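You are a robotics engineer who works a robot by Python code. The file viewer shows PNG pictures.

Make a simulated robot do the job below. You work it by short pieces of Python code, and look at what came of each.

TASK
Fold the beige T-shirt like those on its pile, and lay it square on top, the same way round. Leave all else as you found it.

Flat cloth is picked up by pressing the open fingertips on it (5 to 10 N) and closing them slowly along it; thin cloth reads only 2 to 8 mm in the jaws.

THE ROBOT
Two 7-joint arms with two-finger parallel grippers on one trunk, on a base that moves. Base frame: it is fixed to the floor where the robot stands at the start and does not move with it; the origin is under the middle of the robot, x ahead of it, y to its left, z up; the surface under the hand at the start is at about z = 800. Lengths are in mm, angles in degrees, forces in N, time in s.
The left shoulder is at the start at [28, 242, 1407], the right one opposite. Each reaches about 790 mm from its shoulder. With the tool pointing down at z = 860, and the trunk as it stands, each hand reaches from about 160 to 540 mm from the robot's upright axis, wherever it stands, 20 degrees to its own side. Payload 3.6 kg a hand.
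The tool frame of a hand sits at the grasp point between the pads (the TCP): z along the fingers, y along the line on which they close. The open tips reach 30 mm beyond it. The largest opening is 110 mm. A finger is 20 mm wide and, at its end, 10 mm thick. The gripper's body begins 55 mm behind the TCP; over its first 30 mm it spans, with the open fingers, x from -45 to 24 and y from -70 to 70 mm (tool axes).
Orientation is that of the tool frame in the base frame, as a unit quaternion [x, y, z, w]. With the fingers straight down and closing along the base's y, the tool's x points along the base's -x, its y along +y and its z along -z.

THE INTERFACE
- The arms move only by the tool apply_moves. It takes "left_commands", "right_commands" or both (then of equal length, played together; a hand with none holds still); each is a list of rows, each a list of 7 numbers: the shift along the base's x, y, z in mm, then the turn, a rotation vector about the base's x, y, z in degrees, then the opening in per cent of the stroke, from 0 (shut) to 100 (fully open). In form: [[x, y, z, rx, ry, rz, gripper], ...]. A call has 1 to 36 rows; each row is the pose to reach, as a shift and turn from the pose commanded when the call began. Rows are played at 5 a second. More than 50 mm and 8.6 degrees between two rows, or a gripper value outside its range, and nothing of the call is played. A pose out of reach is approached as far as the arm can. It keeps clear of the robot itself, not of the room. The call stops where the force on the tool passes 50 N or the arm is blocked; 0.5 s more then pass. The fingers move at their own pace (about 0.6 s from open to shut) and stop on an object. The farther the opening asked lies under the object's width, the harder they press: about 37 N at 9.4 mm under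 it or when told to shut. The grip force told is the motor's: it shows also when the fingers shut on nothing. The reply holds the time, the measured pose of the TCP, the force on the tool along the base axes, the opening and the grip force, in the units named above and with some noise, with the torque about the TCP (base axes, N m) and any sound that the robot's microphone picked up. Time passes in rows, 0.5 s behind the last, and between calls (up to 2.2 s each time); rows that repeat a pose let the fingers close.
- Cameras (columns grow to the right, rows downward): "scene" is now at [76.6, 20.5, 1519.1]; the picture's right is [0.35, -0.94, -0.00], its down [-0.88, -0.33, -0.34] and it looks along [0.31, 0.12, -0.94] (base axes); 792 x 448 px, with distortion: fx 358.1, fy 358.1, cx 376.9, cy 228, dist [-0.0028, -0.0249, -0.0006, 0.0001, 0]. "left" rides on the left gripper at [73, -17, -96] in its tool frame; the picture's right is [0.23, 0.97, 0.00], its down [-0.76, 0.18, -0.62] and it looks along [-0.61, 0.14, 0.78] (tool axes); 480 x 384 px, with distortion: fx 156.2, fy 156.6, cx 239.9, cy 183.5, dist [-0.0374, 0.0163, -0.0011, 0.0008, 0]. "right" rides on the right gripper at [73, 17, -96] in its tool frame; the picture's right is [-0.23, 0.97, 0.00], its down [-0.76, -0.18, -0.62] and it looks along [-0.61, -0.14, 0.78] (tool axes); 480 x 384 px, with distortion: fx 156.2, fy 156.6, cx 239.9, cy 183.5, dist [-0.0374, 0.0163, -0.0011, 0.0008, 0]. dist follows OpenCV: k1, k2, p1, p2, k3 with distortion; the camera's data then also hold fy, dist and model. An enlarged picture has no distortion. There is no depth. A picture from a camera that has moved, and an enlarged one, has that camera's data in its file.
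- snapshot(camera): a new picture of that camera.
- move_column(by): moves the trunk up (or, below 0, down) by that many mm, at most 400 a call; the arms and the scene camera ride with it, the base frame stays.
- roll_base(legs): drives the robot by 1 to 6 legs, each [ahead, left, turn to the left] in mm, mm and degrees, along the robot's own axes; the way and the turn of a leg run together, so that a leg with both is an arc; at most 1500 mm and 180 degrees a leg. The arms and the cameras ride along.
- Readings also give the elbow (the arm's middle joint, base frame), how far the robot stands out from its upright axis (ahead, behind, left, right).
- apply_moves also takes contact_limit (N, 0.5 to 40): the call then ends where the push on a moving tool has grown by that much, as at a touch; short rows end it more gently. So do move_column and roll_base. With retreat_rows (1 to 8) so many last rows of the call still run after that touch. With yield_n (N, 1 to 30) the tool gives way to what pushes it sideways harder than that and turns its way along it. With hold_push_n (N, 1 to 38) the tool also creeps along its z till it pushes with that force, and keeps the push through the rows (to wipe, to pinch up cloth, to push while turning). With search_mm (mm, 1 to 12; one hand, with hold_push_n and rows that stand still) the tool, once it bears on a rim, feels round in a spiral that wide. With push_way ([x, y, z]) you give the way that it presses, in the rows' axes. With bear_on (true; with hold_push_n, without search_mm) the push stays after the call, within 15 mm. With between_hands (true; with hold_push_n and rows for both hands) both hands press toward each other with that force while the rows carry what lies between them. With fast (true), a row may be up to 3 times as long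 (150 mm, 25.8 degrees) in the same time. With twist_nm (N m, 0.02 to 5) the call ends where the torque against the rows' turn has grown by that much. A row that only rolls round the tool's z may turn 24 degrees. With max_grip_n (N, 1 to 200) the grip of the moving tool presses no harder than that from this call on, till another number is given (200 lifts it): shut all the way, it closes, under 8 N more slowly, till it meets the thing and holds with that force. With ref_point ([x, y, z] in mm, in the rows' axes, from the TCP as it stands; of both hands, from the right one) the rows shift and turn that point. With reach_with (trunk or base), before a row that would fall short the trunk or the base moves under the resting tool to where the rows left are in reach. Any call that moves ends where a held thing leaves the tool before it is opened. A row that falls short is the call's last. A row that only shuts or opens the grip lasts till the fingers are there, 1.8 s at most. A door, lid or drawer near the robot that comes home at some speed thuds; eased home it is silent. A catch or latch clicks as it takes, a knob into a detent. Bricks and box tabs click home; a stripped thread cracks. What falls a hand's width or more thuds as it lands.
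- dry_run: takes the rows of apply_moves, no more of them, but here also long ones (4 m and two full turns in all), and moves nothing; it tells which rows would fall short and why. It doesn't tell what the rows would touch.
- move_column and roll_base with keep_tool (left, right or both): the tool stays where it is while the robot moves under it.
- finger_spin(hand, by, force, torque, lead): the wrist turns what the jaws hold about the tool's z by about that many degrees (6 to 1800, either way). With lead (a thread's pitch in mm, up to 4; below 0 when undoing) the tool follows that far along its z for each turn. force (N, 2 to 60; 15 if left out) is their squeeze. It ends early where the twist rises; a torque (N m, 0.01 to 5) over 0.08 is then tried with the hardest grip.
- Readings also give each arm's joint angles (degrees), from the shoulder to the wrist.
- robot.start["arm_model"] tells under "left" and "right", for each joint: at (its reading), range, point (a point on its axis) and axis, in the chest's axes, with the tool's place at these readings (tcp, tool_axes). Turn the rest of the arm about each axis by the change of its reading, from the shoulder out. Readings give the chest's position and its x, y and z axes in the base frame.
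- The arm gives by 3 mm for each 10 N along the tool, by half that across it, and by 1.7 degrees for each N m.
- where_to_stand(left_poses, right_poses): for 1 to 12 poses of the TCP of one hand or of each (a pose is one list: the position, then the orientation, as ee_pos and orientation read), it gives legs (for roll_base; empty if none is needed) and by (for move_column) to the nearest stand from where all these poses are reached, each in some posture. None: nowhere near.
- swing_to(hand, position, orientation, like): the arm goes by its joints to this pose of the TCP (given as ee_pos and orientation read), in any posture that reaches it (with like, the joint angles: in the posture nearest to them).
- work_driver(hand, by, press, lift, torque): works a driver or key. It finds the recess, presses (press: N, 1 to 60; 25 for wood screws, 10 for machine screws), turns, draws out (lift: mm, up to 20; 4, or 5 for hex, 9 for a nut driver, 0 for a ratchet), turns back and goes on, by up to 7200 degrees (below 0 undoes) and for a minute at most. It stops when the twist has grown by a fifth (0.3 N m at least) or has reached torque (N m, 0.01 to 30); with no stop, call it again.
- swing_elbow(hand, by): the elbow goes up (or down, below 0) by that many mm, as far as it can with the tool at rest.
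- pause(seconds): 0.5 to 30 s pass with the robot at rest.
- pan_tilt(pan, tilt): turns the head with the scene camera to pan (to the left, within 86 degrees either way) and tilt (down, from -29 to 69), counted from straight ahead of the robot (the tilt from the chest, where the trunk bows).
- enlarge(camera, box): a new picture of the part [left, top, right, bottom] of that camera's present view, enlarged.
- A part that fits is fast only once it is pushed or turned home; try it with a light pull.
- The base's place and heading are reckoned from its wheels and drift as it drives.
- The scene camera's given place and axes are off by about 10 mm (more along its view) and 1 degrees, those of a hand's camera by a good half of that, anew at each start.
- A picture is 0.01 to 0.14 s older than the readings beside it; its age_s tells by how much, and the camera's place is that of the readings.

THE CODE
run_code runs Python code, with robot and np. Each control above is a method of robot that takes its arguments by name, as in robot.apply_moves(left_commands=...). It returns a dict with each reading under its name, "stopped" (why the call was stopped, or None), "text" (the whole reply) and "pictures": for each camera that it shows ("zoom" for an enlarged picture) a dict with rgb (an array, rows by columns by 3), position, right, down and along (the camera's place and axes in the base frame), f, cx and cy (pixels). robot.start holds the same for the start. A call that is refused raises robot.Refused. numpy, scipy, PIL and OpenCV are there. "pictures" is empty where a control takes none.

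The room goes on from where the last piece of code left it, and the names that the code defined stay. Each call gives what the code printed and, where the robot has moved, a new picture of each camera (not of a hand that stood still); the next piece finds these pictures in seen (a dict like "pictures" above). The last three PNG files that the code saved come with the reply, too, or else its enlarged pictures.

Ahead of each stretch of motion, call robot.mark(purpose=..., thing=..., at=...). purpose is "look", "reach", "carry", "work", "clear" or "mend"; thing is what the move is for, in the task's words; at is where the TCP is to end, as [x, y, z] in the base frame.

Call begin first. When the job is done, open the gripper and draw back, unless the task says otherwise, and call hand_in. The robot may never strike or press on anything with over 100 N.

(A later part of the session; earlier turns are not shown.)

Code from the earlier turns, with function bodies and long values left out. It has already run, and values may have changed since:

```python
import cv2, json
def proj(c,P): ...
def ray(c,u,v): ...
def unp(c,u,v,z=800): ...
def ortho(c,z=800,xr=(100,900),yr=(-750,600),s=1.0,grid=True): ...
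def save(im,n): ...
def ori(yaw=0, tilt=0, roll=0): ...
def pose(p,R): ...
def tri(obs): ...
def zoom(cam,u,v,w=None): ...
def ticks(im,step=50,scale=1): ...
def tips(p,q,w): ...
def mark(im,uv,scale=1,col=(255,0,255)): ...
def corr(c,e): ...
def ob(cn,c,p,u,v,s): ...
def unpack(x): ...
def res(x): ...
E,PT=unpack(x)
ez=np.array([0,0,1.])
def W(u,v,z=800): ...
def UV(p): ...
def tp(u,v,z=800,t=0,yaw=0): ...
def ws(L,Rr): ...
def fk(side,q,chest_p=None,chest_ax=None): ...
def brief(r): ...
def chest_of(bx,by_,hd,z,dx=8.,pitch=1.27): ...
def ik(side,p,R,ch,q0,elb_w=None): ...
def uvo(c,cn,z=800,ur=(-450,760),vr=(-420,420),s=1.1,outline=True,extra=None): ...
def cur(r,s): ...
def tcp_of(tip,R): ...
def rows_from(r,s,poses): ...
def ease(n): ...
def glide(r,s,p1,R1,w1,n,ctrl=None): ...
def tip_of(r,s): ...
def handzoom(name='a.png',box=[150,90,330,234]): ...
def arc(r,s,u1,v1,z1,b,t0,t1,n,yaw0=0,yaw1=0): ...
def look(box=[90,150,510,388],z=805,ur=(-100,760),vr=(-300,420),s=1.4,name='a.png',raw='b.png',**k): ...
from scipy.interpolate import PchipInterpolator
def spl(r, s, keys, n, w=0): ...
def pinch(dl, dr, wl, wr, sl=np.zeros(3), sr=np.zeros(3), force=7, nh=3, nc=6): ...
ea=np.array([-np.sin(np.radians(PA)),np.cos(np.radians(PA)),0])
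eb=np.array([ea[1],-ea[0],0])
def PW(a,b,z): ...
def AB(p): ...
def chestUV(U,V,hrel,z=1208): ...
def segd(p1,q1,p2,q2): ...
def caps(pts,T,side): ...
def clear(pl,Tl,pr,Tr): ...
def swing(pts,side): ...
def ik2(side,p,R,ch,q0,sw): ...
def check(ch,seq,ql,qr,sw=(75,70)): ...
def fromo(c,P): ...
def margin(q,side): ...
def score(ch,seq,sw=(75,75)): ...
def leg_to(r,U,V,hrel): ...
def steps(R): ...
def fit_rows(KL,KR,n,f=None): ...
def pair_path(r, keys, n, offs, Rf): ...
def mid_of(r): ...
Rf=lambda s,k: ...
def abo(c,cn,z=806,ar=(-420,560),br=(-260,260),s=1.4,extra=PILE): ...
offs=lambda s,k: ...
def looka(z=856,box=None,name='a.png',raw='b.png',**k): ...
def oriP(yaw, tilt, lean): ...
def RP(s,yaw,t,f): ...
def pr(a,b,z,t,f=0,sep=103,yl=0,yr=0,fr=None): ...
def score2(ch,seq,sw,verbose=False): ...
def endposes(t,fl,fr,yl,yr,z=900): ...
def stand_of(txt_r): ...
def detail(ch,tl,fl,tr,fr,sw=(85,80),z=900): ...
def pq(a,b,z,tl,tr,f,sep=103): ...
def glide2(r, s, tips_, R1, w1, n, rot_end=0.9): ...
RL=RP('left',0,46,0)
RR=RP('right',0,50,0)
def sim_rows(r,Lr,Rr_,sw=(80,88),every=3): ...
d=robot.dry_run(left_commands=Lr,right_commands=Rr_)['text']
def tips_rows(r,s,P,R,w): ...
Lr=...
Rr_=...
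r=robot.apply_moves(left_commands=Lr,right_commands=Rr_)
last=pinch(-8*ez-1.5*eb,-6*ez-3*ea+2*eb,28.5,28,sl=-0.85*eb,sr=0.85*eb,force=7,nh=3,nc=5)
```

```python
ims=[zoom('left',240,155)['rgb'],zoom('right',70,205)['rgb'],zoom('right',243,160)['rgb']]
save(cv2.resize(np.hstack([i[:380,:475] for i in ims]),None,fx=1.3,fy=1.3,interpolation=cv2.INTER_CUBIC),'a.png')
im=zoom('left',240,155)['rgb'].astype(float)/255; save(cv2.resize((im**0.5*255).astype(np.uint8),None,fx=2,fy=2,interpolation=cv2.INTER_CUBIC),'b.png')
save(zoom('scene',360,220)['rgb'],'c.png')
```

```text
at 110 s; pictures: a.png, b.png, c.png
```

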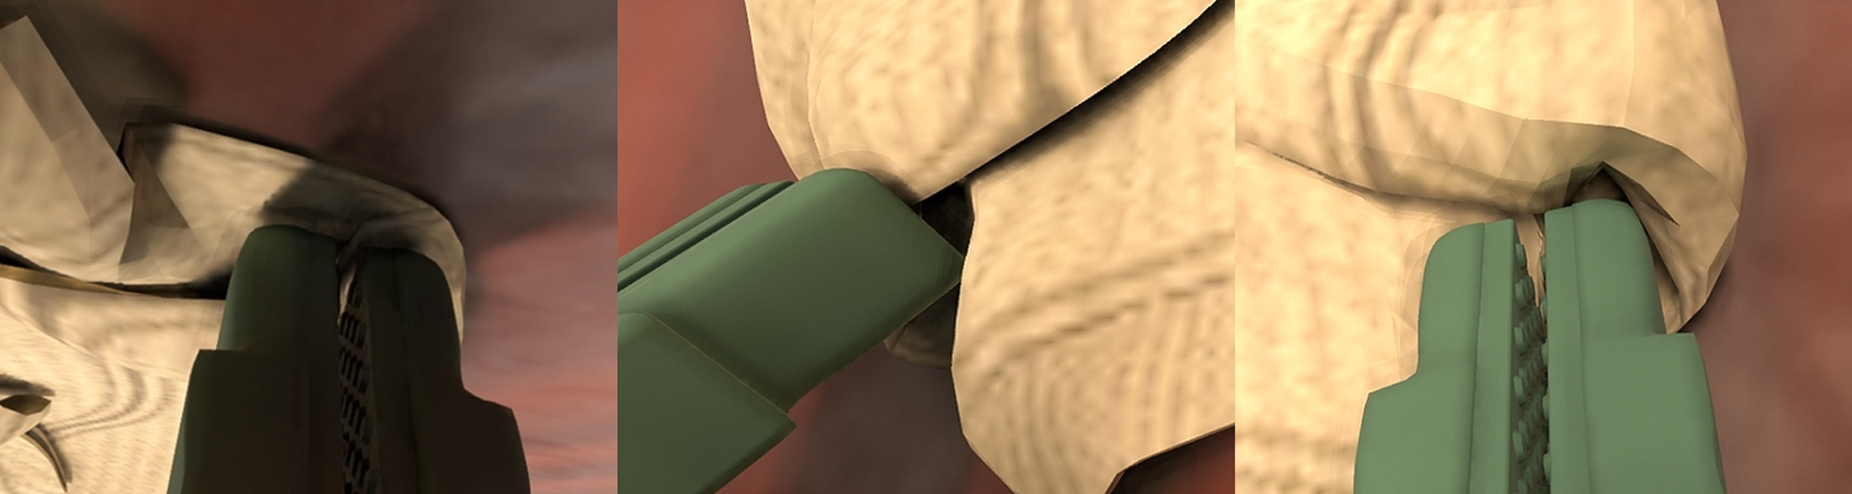

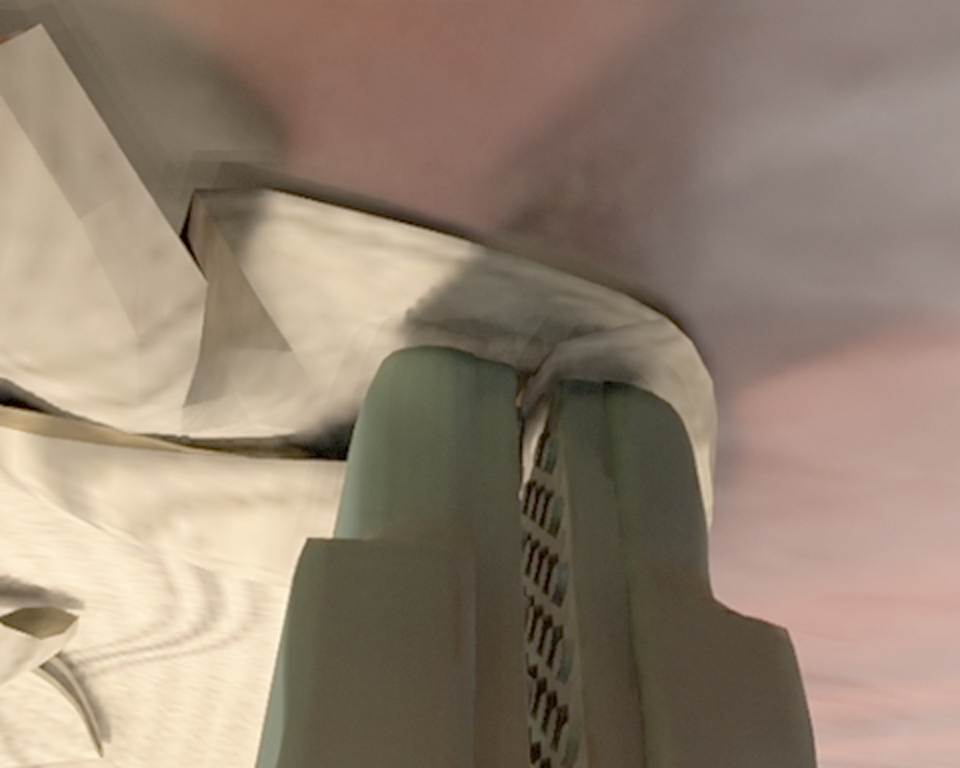

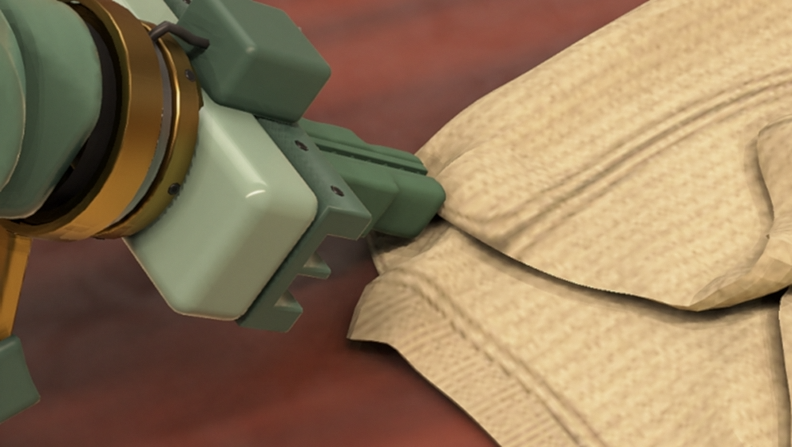

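```python
def fold_path(r,keys,n):
    # keys: (time,a,b,z,tilt left,tilt right,lean,half gap,opening) ; the first key's place is the present one
    K=np.array(keys,float); tl,tr=AB(tip_of(r,'left')),AB(tip_of(r,'right')); K[0,1:4]=(tl+tr)/2; K[0,7]=(tl[1]-tr[1])/2
    d0=(tl-tr)/2; f=PchipInterpolator(K[:,0],K[:,1:]); out={'left':[],'right':[]}
    for i,t in enumerate(np.linspace(K[0,0],K[-1,0],n+1)[1:]):
        k=f(t); w=(i+1)/n; d=np.array([d0[0]*(1-w)+DA*w,k[6],d0[2]*(1-w)+DZ*w])
        for s,sg,ti in(('left',1,k[3]),('right',-1,k[4])):
            R=RP(s,0,ti,k[5]); out[s].append((tcp_of(PW(*(k[:3]+sg*d)),R),R,k[7]))
    return rows_from(r,'left',out['left']),rows_from(r,'right',out['right'])
DA,DZ=1.5,1
keys=[(0,0,0,0,46,50,0,0,0),(2,289,19.5,826,44,48,0,103.7,0),(5,272,19,862,38,41,0,103.7,0)]
Lr,Rr_=fold_path(last,keys,6)
robot.mark(purpose='work',thing='fold the shoulder half of the beige T-shirt over onto the pile',at=list(PW(-335,95,920)))
r=robot.apply_moves(left_commands=Lr,right_commands=Rr_); brief(r); last=r; print(mid_of(r))
handzoom('a.png',box=[100,30,380,254])
save(cv2.resize(robot.enlarge(camera='scene',box=[280,130,560,290])['pictures']['zoom']['rgb'],None,fx=1.5,fy=1.5),'b.png')
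save(cv2.resize(robot.enlarge(camera='right',box=[0,110,200,270])['pictures']['zoom']['rgb'],None,fx=2,fy=2),'c.png')
```

```text
t 111.9 stopped None
left pos [651.3 -66.5 881.4] uv [236.4  75.4 881.4] F [0.0, -0.1, 0.5] w 2.0 g 37.0 elb [590.3, 335.1, 1063.0] q [64.4, 32.5, -71.1, 83.5, 80.5, -57.6, 12.3]
right pos [444.4 -79.4 881.2] uv [ 193.5 -127.4  881.2] F [-0.4, -0.1, -0.1] w 2.0 g 36.9 elb [272.7, -180.8, 1106.8] q [80.8, 0.1, -106.3, 92.5, 104.2, -140.8, 20.1]
robot x, y, heading [118.2, 210.7, -37.4]; chest position [153.4, 182.5, 1208.0]; chest axes [[0.7875, -0.6027, -0.129], [0.6077, 0.7941, -0.0004], [0.1027, -0.0781, 0.9916]]; stands out [627.0, 299.0, 462.0, 301.0]; trunk travel left (down, up) [-322.0, 441.0]; 
>> left joints allow a turn about the tool's z of: [180.0, -160.0]
>> right joints allow a turn about the tool's z of: [160.0, -200.0]
>> stops so far: 1
[271.5  19.  858. ]
at 112 s; pictures: scene, right, left, a.png, b.png, c.png
```

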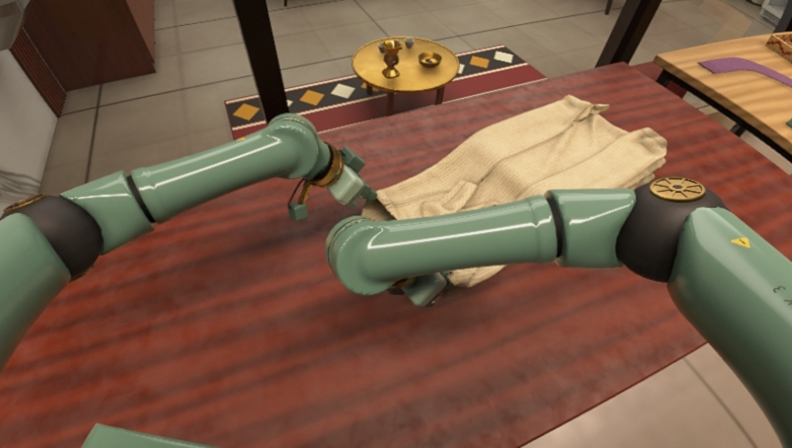

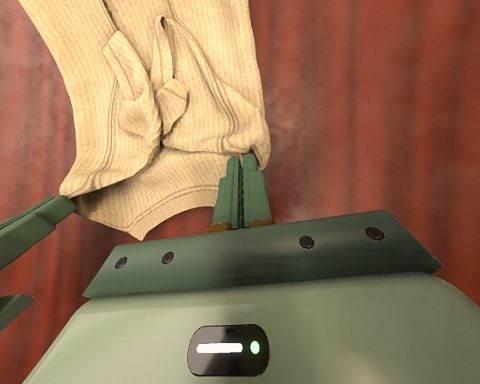

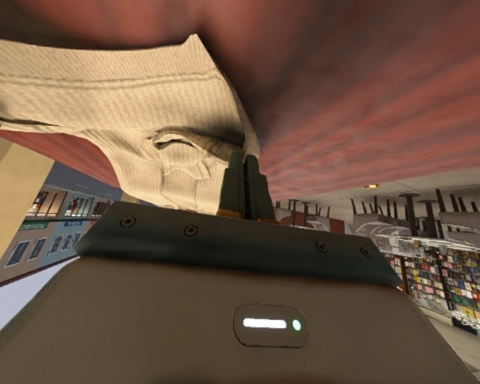

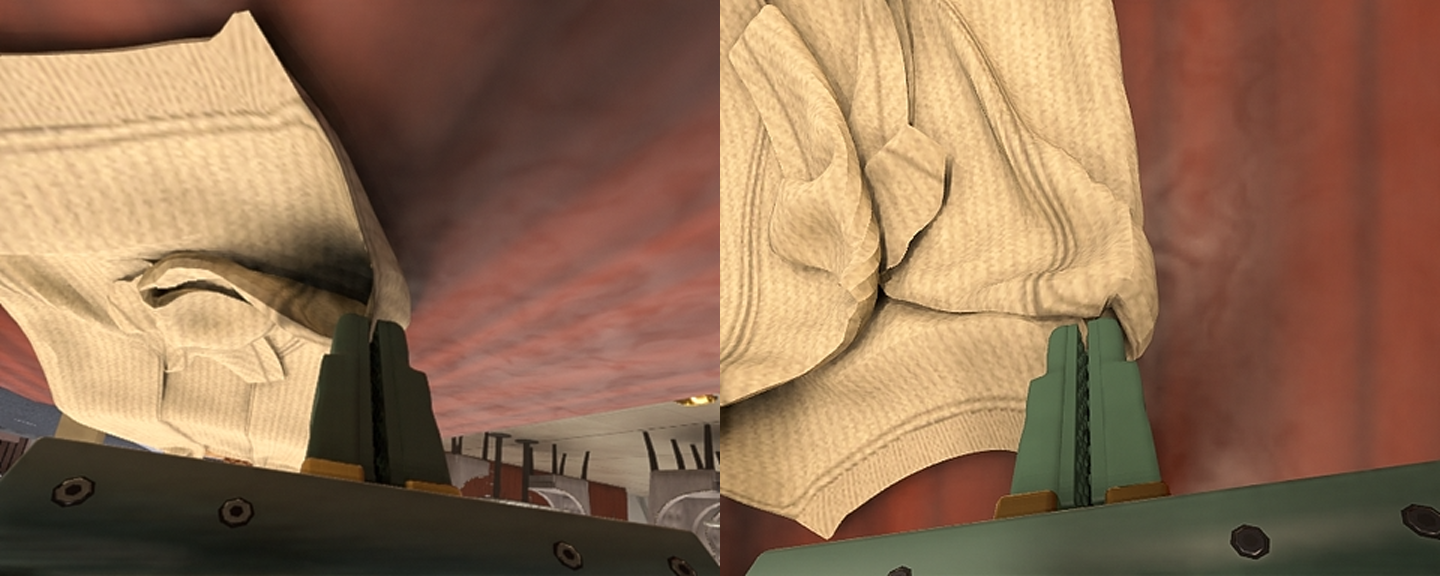

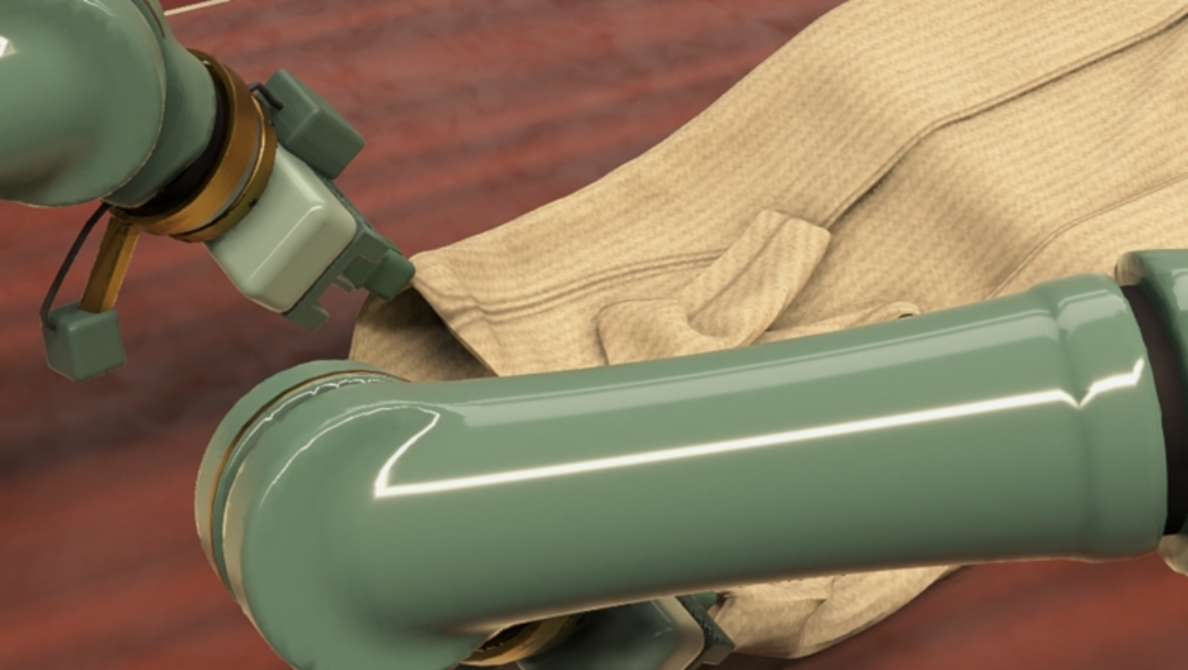

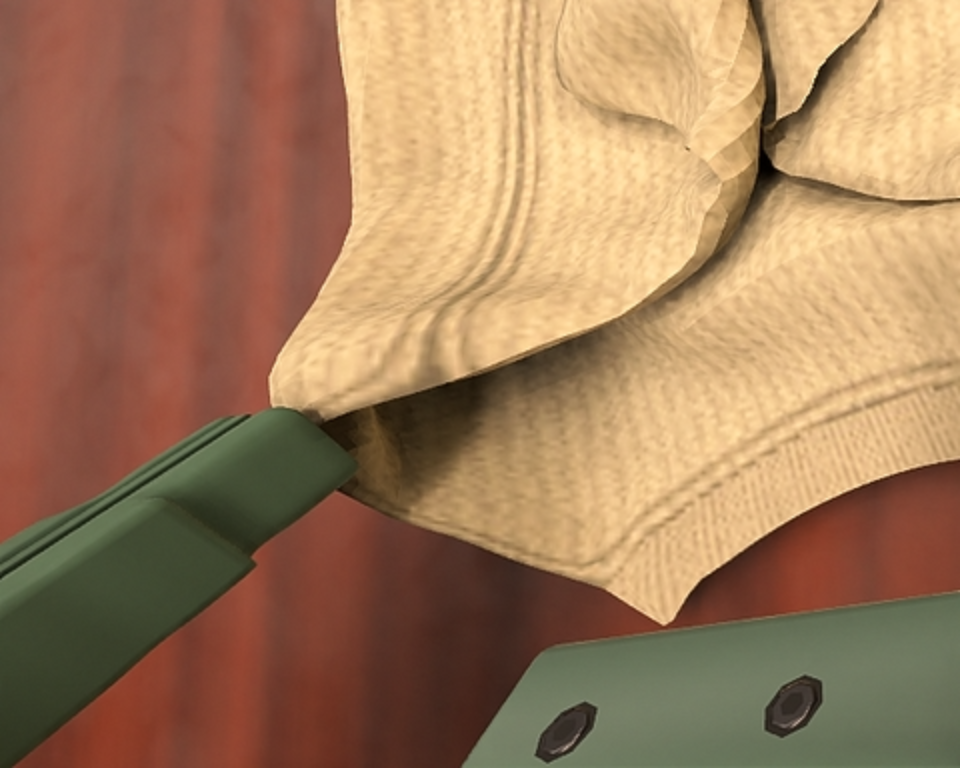

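```python
def pq(a,b,z,tl,tr,f,sep=120,fr=None): return ('%d'%a,(PW(a,b+sep,z),RP('left',0,tl,f)),(PW(a,b-sep,z),RP('right',0,tr,f if fr is None else fr)))
A1=[pq(190,32,965,18,18,8)]
A2=[pq(190,32,965,18,18,8),pq(140,28,1015,-22,-30,24)]
score2((np.array(last['chest position']),np.array(last['chest axes'])),A1,(75,88),True)
print('A2',[(U,'%.0f/%.0f'%score2(chestUV(U,-490,-29),A2,(88,90))) for U in range(140,320,30)])
for tl,f,fr in((35,30,30),(30,36,28),(35,40,28),(25,34,26)):
    A3=[pq(-150,14,1015,-22,-30,24),pq(-315,15,900,-tl,-46,f,fr=fr)]
    print(tl,f,'A3',[(U,'%.0f/%.0f'%score2(chestUV(U,-466,-29),A3,(90,85))) for U in range(-360,-250,20)])
```

```text
190 err 0 0 L [ 89   6 -77  47  96 -88  16] R [  92   27  -90  107  105 -116  -11] sw 75 88 elbz 1164 1180 clear 81
A2 [(140, '2/81'), (170, '8/81'), (200, '13/81'), (230, '18/81'), (260, '12/78'), (290, '-20/62')]
35 30 A3 [(-360, '6/68'), (-340, '9/66'), (-320, '12/62'), (-300, '0/55'), (-280, '-21/46'), (-260, '-32/48')]
30 36 A3 [(-360, '6/54'), (-340, '9/53'), (-320, '12/52'), (-300, '16/51'), (-280, '13/48'), (-260, '-3/41')]
35 40 A3 [(-360, '6/42'), (-340, '9/40'), (-320, '12/37'), (-300, '11/33'), (-280, '-6/24'), (-260, '-24/21')]
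25 34 A3 [(-360, '6/59'), (-340, '9/59'), (-320, '12/58'), (-300, '16/58'), (-280, '19/57'), (-260, '15/55')]
at 112 s; pictures: none, as the robot has not moved
```

```python
keys=[(0,0,0,0,38,41,0,0,0),(3,246,28,897,31,33,2,114,0),(7,207,32,946,22,23,6,119,0),(9,192,32,965,18,18,8,119,0)]
Lr,Rr_=fold_path(last,keys,9)
d=robot.dry_run(left_commands=Lr,right_commands=Rr_)['text']; print(steps(Lr),steps(Rr_),d)
def views():
    handzoom('a.png',box=[0,0,480,384])
if d.startswith('every'):
    r=robot.apply_moves(left_commands=Lr,right_commands=Rr_); brief(r); last=r; print(mid_of(r))
    for s in('left','right'): print(s,swing(fk(s,last[s+'_joint angles'],last['chest position'],last['chest axes'])[0],s))
    views()
```

```text
(np.float64(18.231794646505293), np.float64(2.5067341858607906)) (np.float64(17.464039527023846), np.float64(2.7519342607116313)) every row is in reach
t 114.2 stopped None
left pos [ 679.2 -153.2  994.1] uv [154.8 115.6 994.1] F [-0.2, -0.3, 0.5] w 2.0 g 37.6 elb [571.7, 179.8, 1160.7] q [87.7, 6.7, -75.1, 49.7, 95.1, -89.3, 17.1]
right pos [ 442.9 -169.7  991.9] uv [ 103.9 -115.7  991.9] F [0.1, 0.6, -0.5] w 1.9 g 37.1 elb [181.1, -281.3, 1138.8] q [83.0, 25.6, -79.4, 106.7, 105.6, -128.7, -7.3]
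robot x, y, heading [118.2, 210.7, -37.4]; chest position [153.2, 182.0, 1208.0]; chest axes [[0.7875, -0.6027, -0.1291], [0.6078, 0.7941, 0.0], [0.1025, -0.0785, 0.9916]]; stands out [709.0, 299.0, 325.0, 413.0]; trunk travel left (down, up) [-322.0, 441.0]; 
>> left joints allow a turn about the tool's z of: [190.0, -150.0]
>> right joints allow a turn about the tool's z of: [190.0, -180.0]
>> stops so far: 1
[192.   31.2 964.8]
left 73.56333497170644
right 77.28007697043911
at 114 s; pictures: scene, right, left, a.png
```

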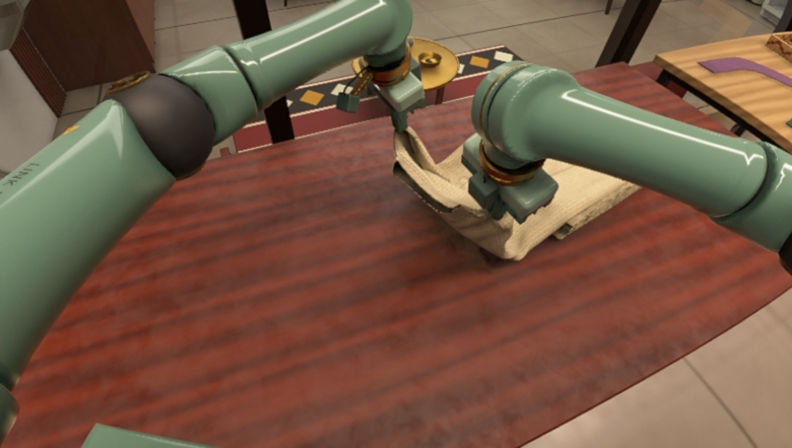

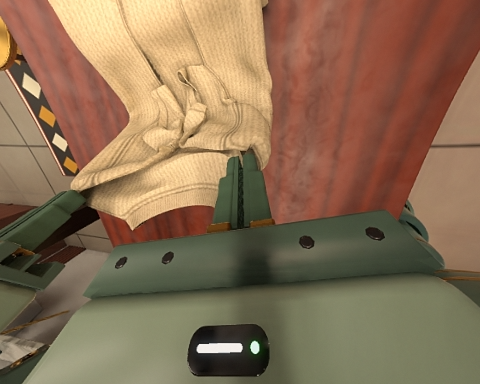

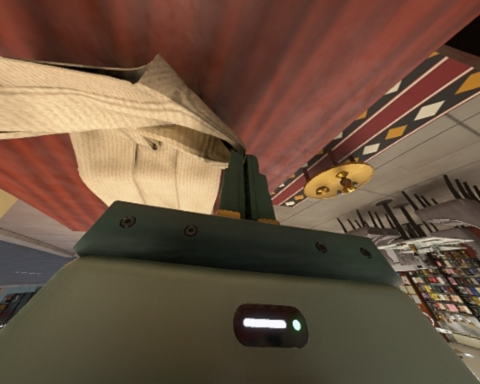

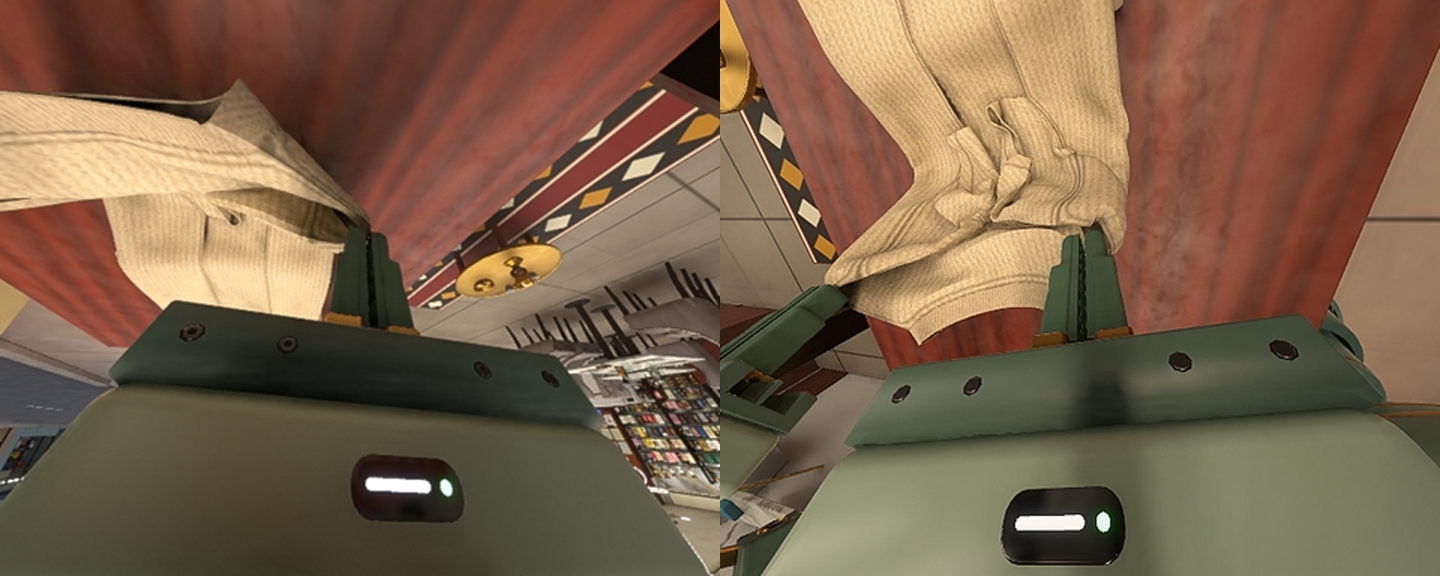

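```python
Zs=robot.enlarge(camera='scene',box=[350,100,610,275])['pictures']['zoom']; save(cv2.resize(Zs['rgb'],None,fx=1.8,fy=1.8,interpolation=cv2.INTER_CUBIC),'a.png')
Zr=robot.enlarge(camera='right',box=[60,100,280,276])['pictures']['zoom']; save(cv2.resize(Zr['rgb'],None,fx=2,fy=2,interpolation=cv2.INTER_CUBIC),'b.png')
cl=corr(seen['left'],E['left']); cr=corr(seen['right'],E['right'])
p,e=tri([(cl,159,55),(cr,132,230)]); print('far collar point',AB(p),e, AB(tip_of(last,'left')))
```

```text
far collar point [260.5  91.9 955.4] [3.2, 3.2] [193.6 149.6 965.9]
at 115 s; pictures: a.png, b.png
```

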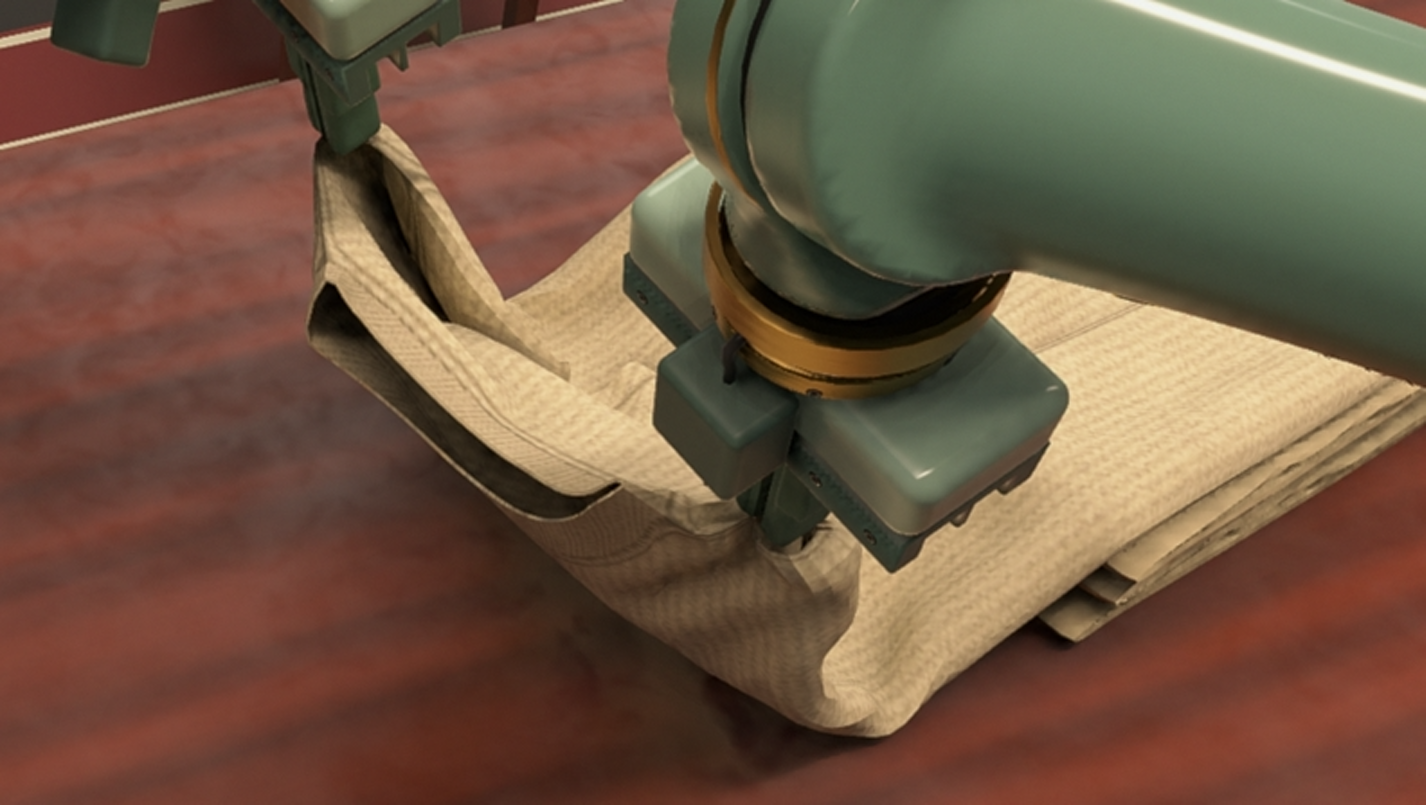

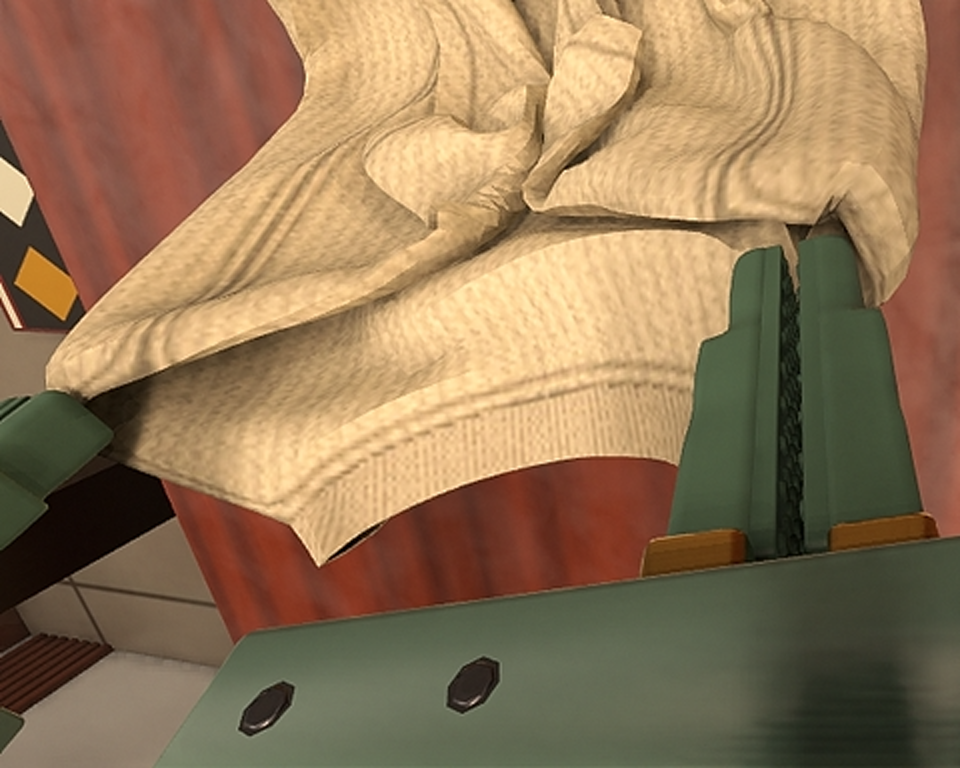

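```python
r=robot.roll_base(legs=[leg_to(last,232,-492,-29)],keep_tool='both'); brief(r); last=r; print(mid_of(r),UV(list(r['robot x, y, heading'][:2])+[0]))
for s in('left','right'): print(s,swing(fk(s,last[s+'_joint angles'],last['chest position'],last['chest axes'])[0],s))
keys=[(0,0,0,0,18,18,8,0,0),(5,168,31,993,-2,-6,16,124,0),(10,140,29,1015,-22,-30,24,127,0)]
Lr,Rr_=fold_path(last,keys,11)
d=robot.dry_run(left_commands=Lr,right_commands=Rr_)['text']; print(steps(Lr),steps(Rr_),d)
if d.startswith('every') and r['stopped'] is None and UV(list(r['robot x, y, heading'][:2])+[0])[0]<260:
    r=robot.apply_moves(left_commands=Lr,right_commands=Rr_); brief(r); last=r; print(mid_of(r))
    for s in('left','right'): print(s,swing(fk(s,last[s+'_joint angles'],last['chest position'],last['chest axes'])[0],s))
views()
```

```text
t 119.3 stopped None
left pos [ 676.8 -158.1  994.7] uv [149.6 114.  994.7] F [-0.1, -0.1, -0.7] w 2.0 g 37.1 elb [592.9, 183.2, 1153.8] q [82.1, 46.2, -74.4, 94.9, 100.3, -91.5, 23.6]
right pos [ 441.6 -174.1  993.5] uv [  99.4 -116.4  993.5] F [-0.4, -0.9, -0.9] w 1.9 g 37.4 elb [266.8, -366.3, 1168.5] q [90.5, -4.6, -90.4, 98.3, 114.6, -129.6, 18.5]
robot x, y, heading [85.7, 8.5, -37.5]; chest position [122.3, -19.6, 1208.9]; chest axes [[0.787, -0.6035, -0.1283], [0.6085, 0.7936, -0.0004], [0.102, -0.0778, 0.9917]]; stands out [611.0, 318.0, 521.0, 299.0]; trunk travel left (down, up) [-323.0, 441.0]; 
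>> stops so far: 1
[187.5  29.1 965.9] [ 228.  -495.1    0. ]
left 79.38028749838038
right 84.92360344009184
(np.float64(8.042839633741723), np.float64(4.341274713326805)) (np.float64(8.213416363722896), np.float64(4.599565418368446)) every row is in reach
t 122.1 stopped None
left pos [ 684.3 -224.9 1041.2] uv [  84.6  131.2 1041.2] F [-0.5, -0.6, 0.3] w 2.0 g 36.8 elb [539.9, -23.2, 1219.5] q [100.0, 7.2, -97.4, 50.5, 121.0, -134.8, 45.6]
right pos [ 429.9 -247.3 1036.3] uv [  25.2 -117.2 1036.3] F [-0.8, -0.1, -0.7] w 2.1 g 36.9 elb [132.0, -452.8, 1050.5] q [62.2, 21.7, -50.3, 108.8, 112.3, -104.2, -32.5]
robot x, y, heading [85.7, 8.6, -37.5]; chest position [122.3, -19.9, 1209.3]; chest axes [[0.787, -0.6034, -0.1283], [0.6085, 0.7936, -0.0002], [0.1019, -0.0779, 0.9917]]; stands out [671.0, 318.0, 323.0, 407.0]; trunk travel left (down, up) [-323.0, 441.0]; 
>> left joints allow a turn about the tool's z of: [230.0, -140.0]
>> right joints allow a turn about the tool's z of: [260.0, -160.0]
>> stops so far: 1
[ 140.3   30.2 1014.3]
left 97.48344731097785
right 50.01676747603297
at 122 s; pictures: scene, right, left, a.png
```

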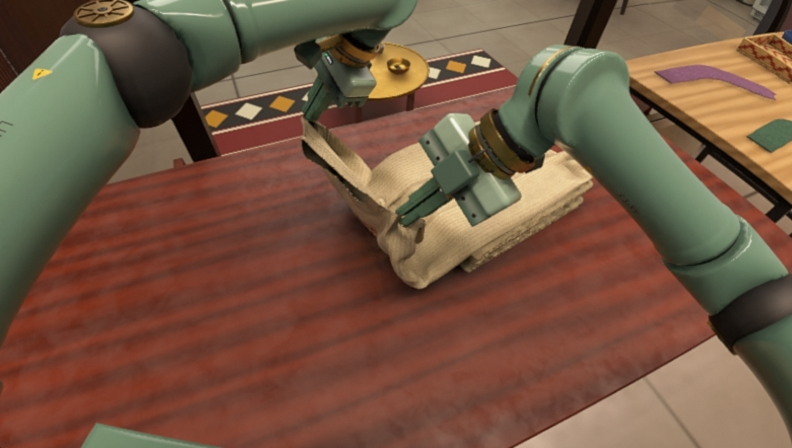

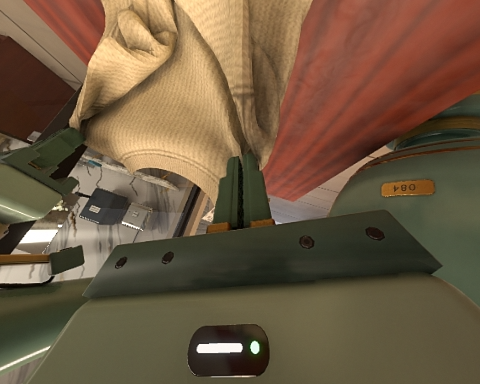

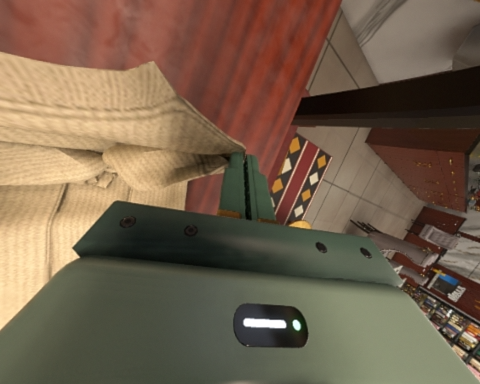

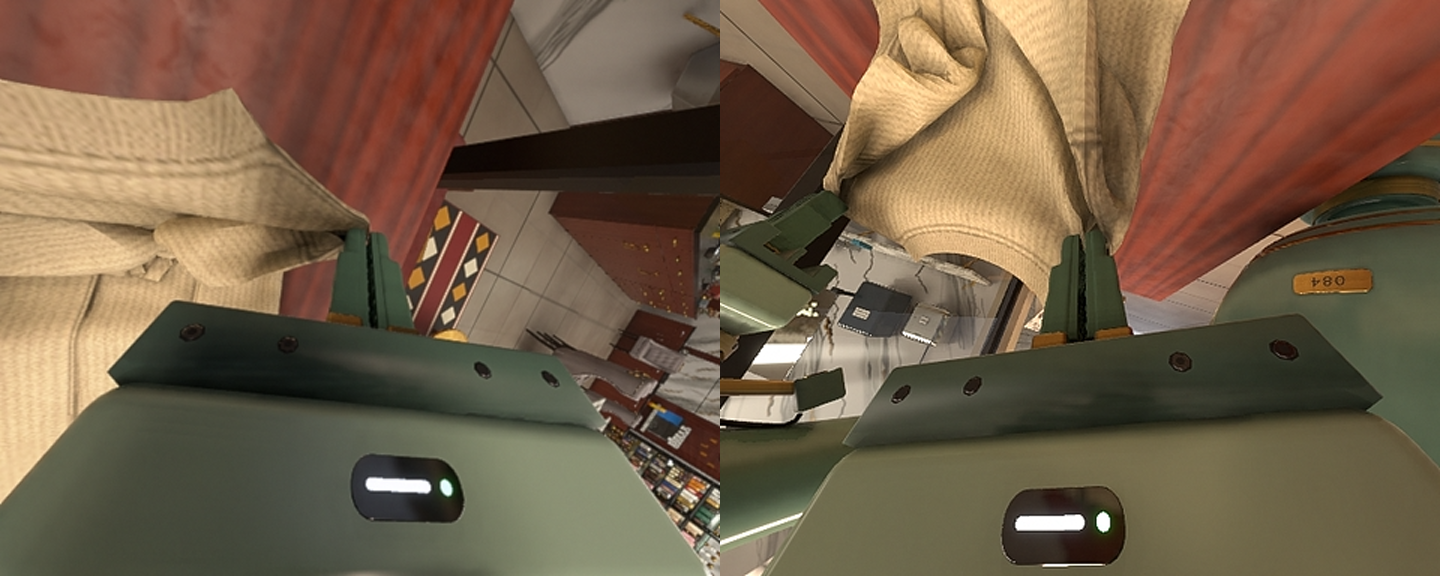

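```python
Zs=robot.enlarge(camera='scene',box=[280,100,620,300])['pictures']['zoom']; save(cv2.resize(Zs['rgb'],None,fx=1.8,fy=1.8,interpolation=cv2.INTER_CUBIC),'a.png')
Zr=robot.enlarge(camera='right',box=[60,0,330,216])['pictures']['zoom']; save(cv2.resize(Zr['rgb'][::-1,::-1],None,fx=2,fy=2,interpolation=cv2.INTER_CUBIC),'b.png')
Zl=robot.enlarge(camera='left',box=[0,40,280,264])['pictures']['zoom']; save(cv2.resize(Zl['rgb'],None,fx=2,fy=2,interpolation=cv2.INTER_CUBIC),'c.png')
cl=corr(seen['left'],E['left']); cr=corr(seen['right'],E['right'])
p,e=tri([(cl,155,61),(cr,123,166)]); print('far collar point',AB(p),e, AB(tip_of(last,'left')),AB(tip_of(last,'right')),AB(cr['position']),AB(cl['position']))
```

```text
far collar point [ 185.8   85.9 1033.5] [8.3, 8.3] [ 142.4  158.2 1015.8] [ 138.1  -97.8 1012.7] [  14.  -141.1 1067. ] [ 163.    80.4 1138.4]
at 124 s; pictures: a.png, b.png, c.png
```

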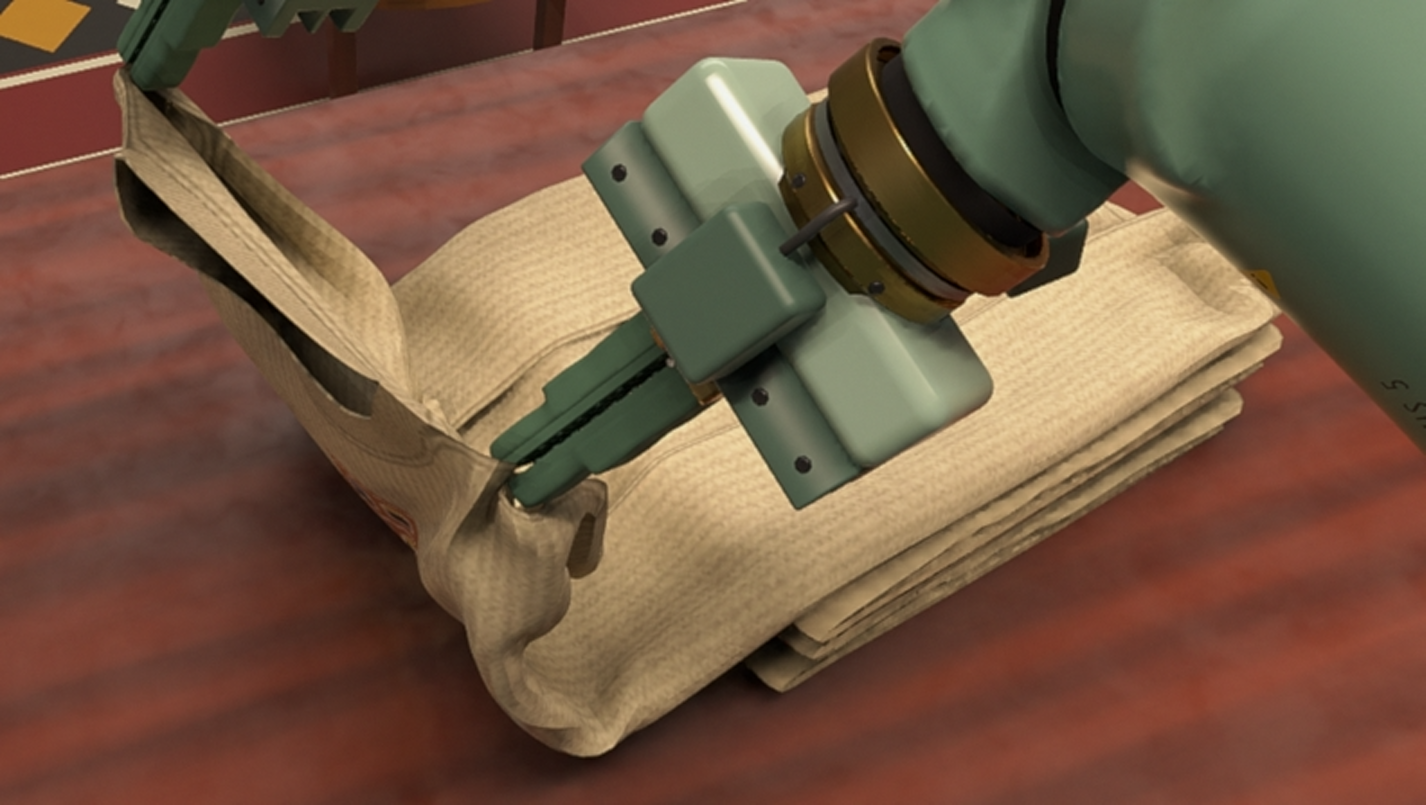

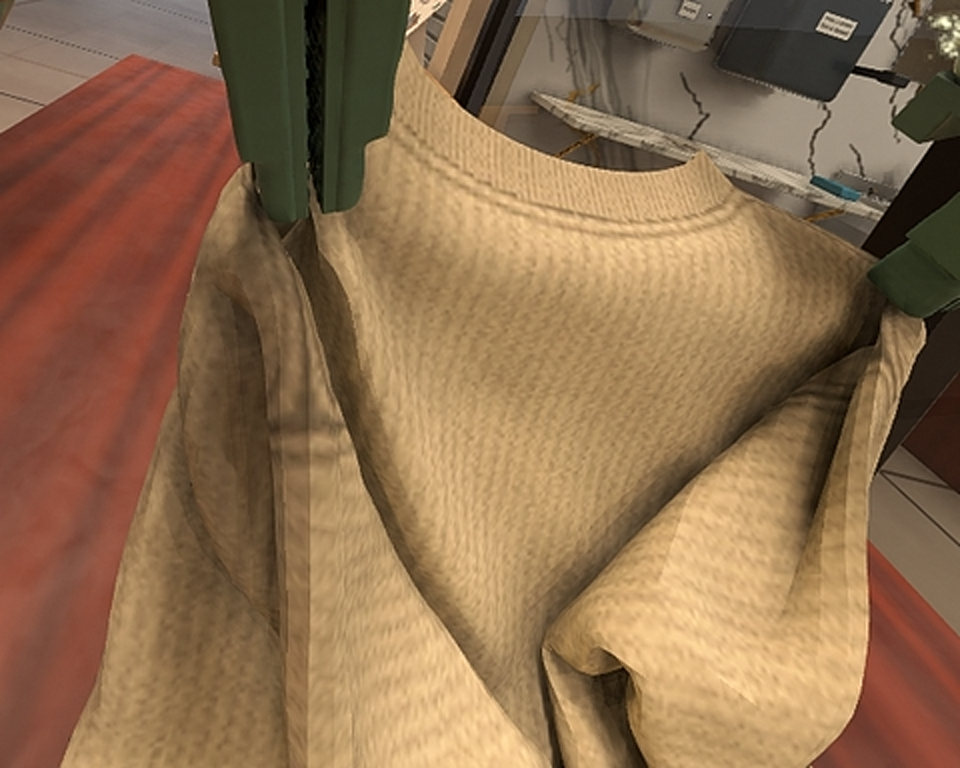

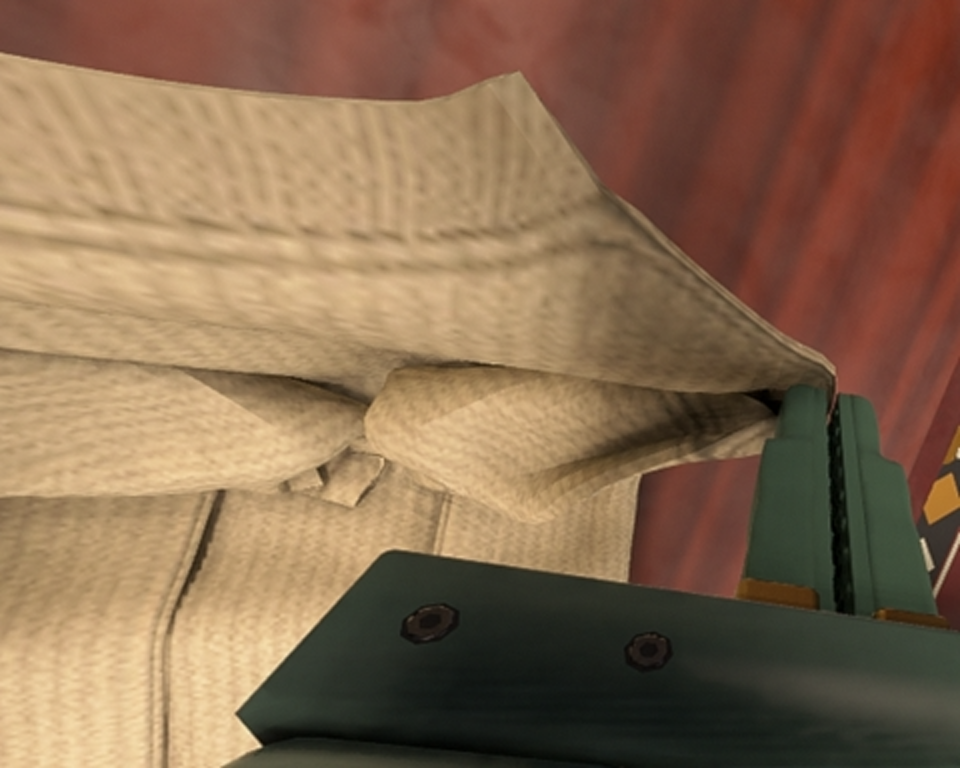

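```python
def pq(a,b,z,tl,tr,f,sep=127,fr=None): return ('%d'%a,(PW(a,b+sep,z),RP('left',0,tl,f)),(PW(a,b-sep,z),RP('right',0,tr,f if fr is None else fr)))
for tl,f,fr in((30,36,26),(25,36,26),(22,32,24),(28,42,28)):
    A3=[pq(-150,29,1015,-22,-30,24),pq(-315,27,900,-tl,-46,f,fr=fr)]
    print(tl,f,'A3',[(U,'%.0f/%.0f'%score2(chestUV(U,-468,-29),A3,(95,70))) for U in range(-360,-250,20)])
A3=[pq(-150,29,1015,-22,-30,24),pq(-315,27,900,-25,-46,36,fr=26)]
for sw in (50,65,80): score2(chestUV(-305,-468,-29),A3,(95,sw),True)
```

```text
30 36 A3 [(-360, '4/61'), (-340, '7/60'), (-320, '10/58'), (-300, '13/54'), (-280, '-1/48'), (-260, '-21/41')]
25 36 A3 [(-360, '4/64'), (-340, '7/63'), (-320, '10/63'), (-300, '14/61'), (-280, '17/59'), (-260, '6/56')]
22 32 A3 [(-360, '4/75'), (-340, '7/74'), (-320, '10/74'), (-300, '14/73'), (-280, '17/72'), (-260, '11/70')]
28 42 A3 [(-360, '4/48'), (-340, '7/47'), (-320, '10/46'), (-300, '14/44'), (-280, '13/41'), (-260, '-1/36')]
   -150 err 0 0 L [ 102   52  -98   93  114 -132   41] R [ 69 -14 -68  91  90 -95 -16] sw 95 50 elbz 1220 1073 clear 92
   -315 err 0 0 L [  86   15  -98   52   90 -118   39] R [ 58   8 -62  78 111 -79 -69] sw 95 50 elbz 1139 1017 clear 62
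   -150 err 0 0 L [ 102   52  -98   93  114 -132   41] R [ 79 -11 -76  91  94 -82 -17] sw 95 65 elbz 1220 1115 clear 92
   -315 err 0 0 L [  86   15  -98   52   90 -118   39] R [ 66  11 -75  78 119 -67 -74] sw 95 65 elbz 1139 1051 clear 62
   -150 err 0 0 L [ 102   52  -98   93  114 -132   41] R [ 89  -9 -85  91  98 -69 -18] sw 95 80 elbz 1220 1163 clear 92
   -315 err 0 0 L [  86   15  -98   52   90 -118   39] R [ 75  13 -89  78 129 -56 -81] sw 95 80 elbz 1139 1090 clear 62
at 124 s; pictures: none, as the robot has not moved
```

```python
r=robot.roll_base(legs=[leg_to(last,-16,-526,-29)],keep_tool='both'); brief(r); last=r; B=UV(list(r['robot x, y, heading'][:2])+[0]); m=mid_of(r); print(m,B)
if r['stopped'] is None and B[0]<10:
    D=UV(PW(-145,28,0))-UV(PW(m[0],m[1],0)); tgt=B+D; tgt[1]=min(tgt[1],-468); print(tgt)
    r=robot.roll_base(legs=[leg_to(last,tgt[0],tgt[1],-29)],contact_limit=12); brief(r); last=r; print(mid_of(r),UV(list(r['robot x, y, heading'][:2])+[0]))
views()
Z=looka(z=860,name='b.png',raw=None,ar=(-420,260),s=1.8)
```

```text
t 129.1 stopped None
left pos [ 678.7 -225.7 1041. ] uv [  83.   125.7 1041. ] F [0.4, 0.5, 0.1] w 2.0 g 37.2 elb [526.2, -29.5, 1221.8] q [102.5, 51.9, -98.1, 92.9, 115.0, -132.2, 41.9]
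right pos [ 426.9 -248.4 1036.5] uv [  23.7 -120.1 1036.5] F [-0.1, -0.4, 0.7] w 2.1 g 36.9 elb [189.2, -533.9, 1063.4] q [65.5, -14.1, -65.2, 92.1, 89.1, -98.3, -16.7]
robot x, y, heading [17.7, -228.2, -37.6]; chest position [52.8, -256.0, 1210.0]; chest axes [[0.7881, -0.602, -0.1285], [0.607, 0.7947, -0.0006], [0.1025, -0.0775, 0.9917]]; stands out [580.0, 318.0, 539.0, 306.0]; trunk travel left (down, up) [-322.0, 441.0]; 
>> stops so far: 1
[ 139.6   25.7 1014.2] [ -16.1 -527.8    0. ]
[-294.4 -468.4    0. ]
t 135.4 stopped None
left pos [ 696.7 -509.4 1040.9] uv [-195.1  185.  1040.9] F [-0.2, -0.1, 0.1] w 2.0 g 36.7 elb [540.0, -309.8, 1221.3] q [102.5, 51.9, -98.1, 92.8, 115.0, -132.3, 41.9]
right pos [ 443.7 -532.  1037.4] uv [-254.4  -62.  1037.4] F [0.3, 0.0, -0.4] w 2.1 g 36.5 elb [203.6, -823.8, 1063.0] q [65.5, -14.1, -65.2, 92.2, 89.1, -98.3, -16.7]
robot x, y, heading [31.0, -519.2, -37.0]; chest position [69.5, -543.0, 1209.9]; chest axes [[0.7908, -0.5984, -0.1291], [0.6034, 0.7975, -0.0004], [0.1032, -0.0775, 0.9916]]; stands out [580.0, 317.0, 539.0, 306.0]; trunk travel left (down, up) [-322.0, 441.0]; 
>> stops so far: 1
[-144.6   27.3 1014.6] [-302.  -472.1    0. ]
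at 136 s; pictures: scene, right, left, a.png, b.png
```

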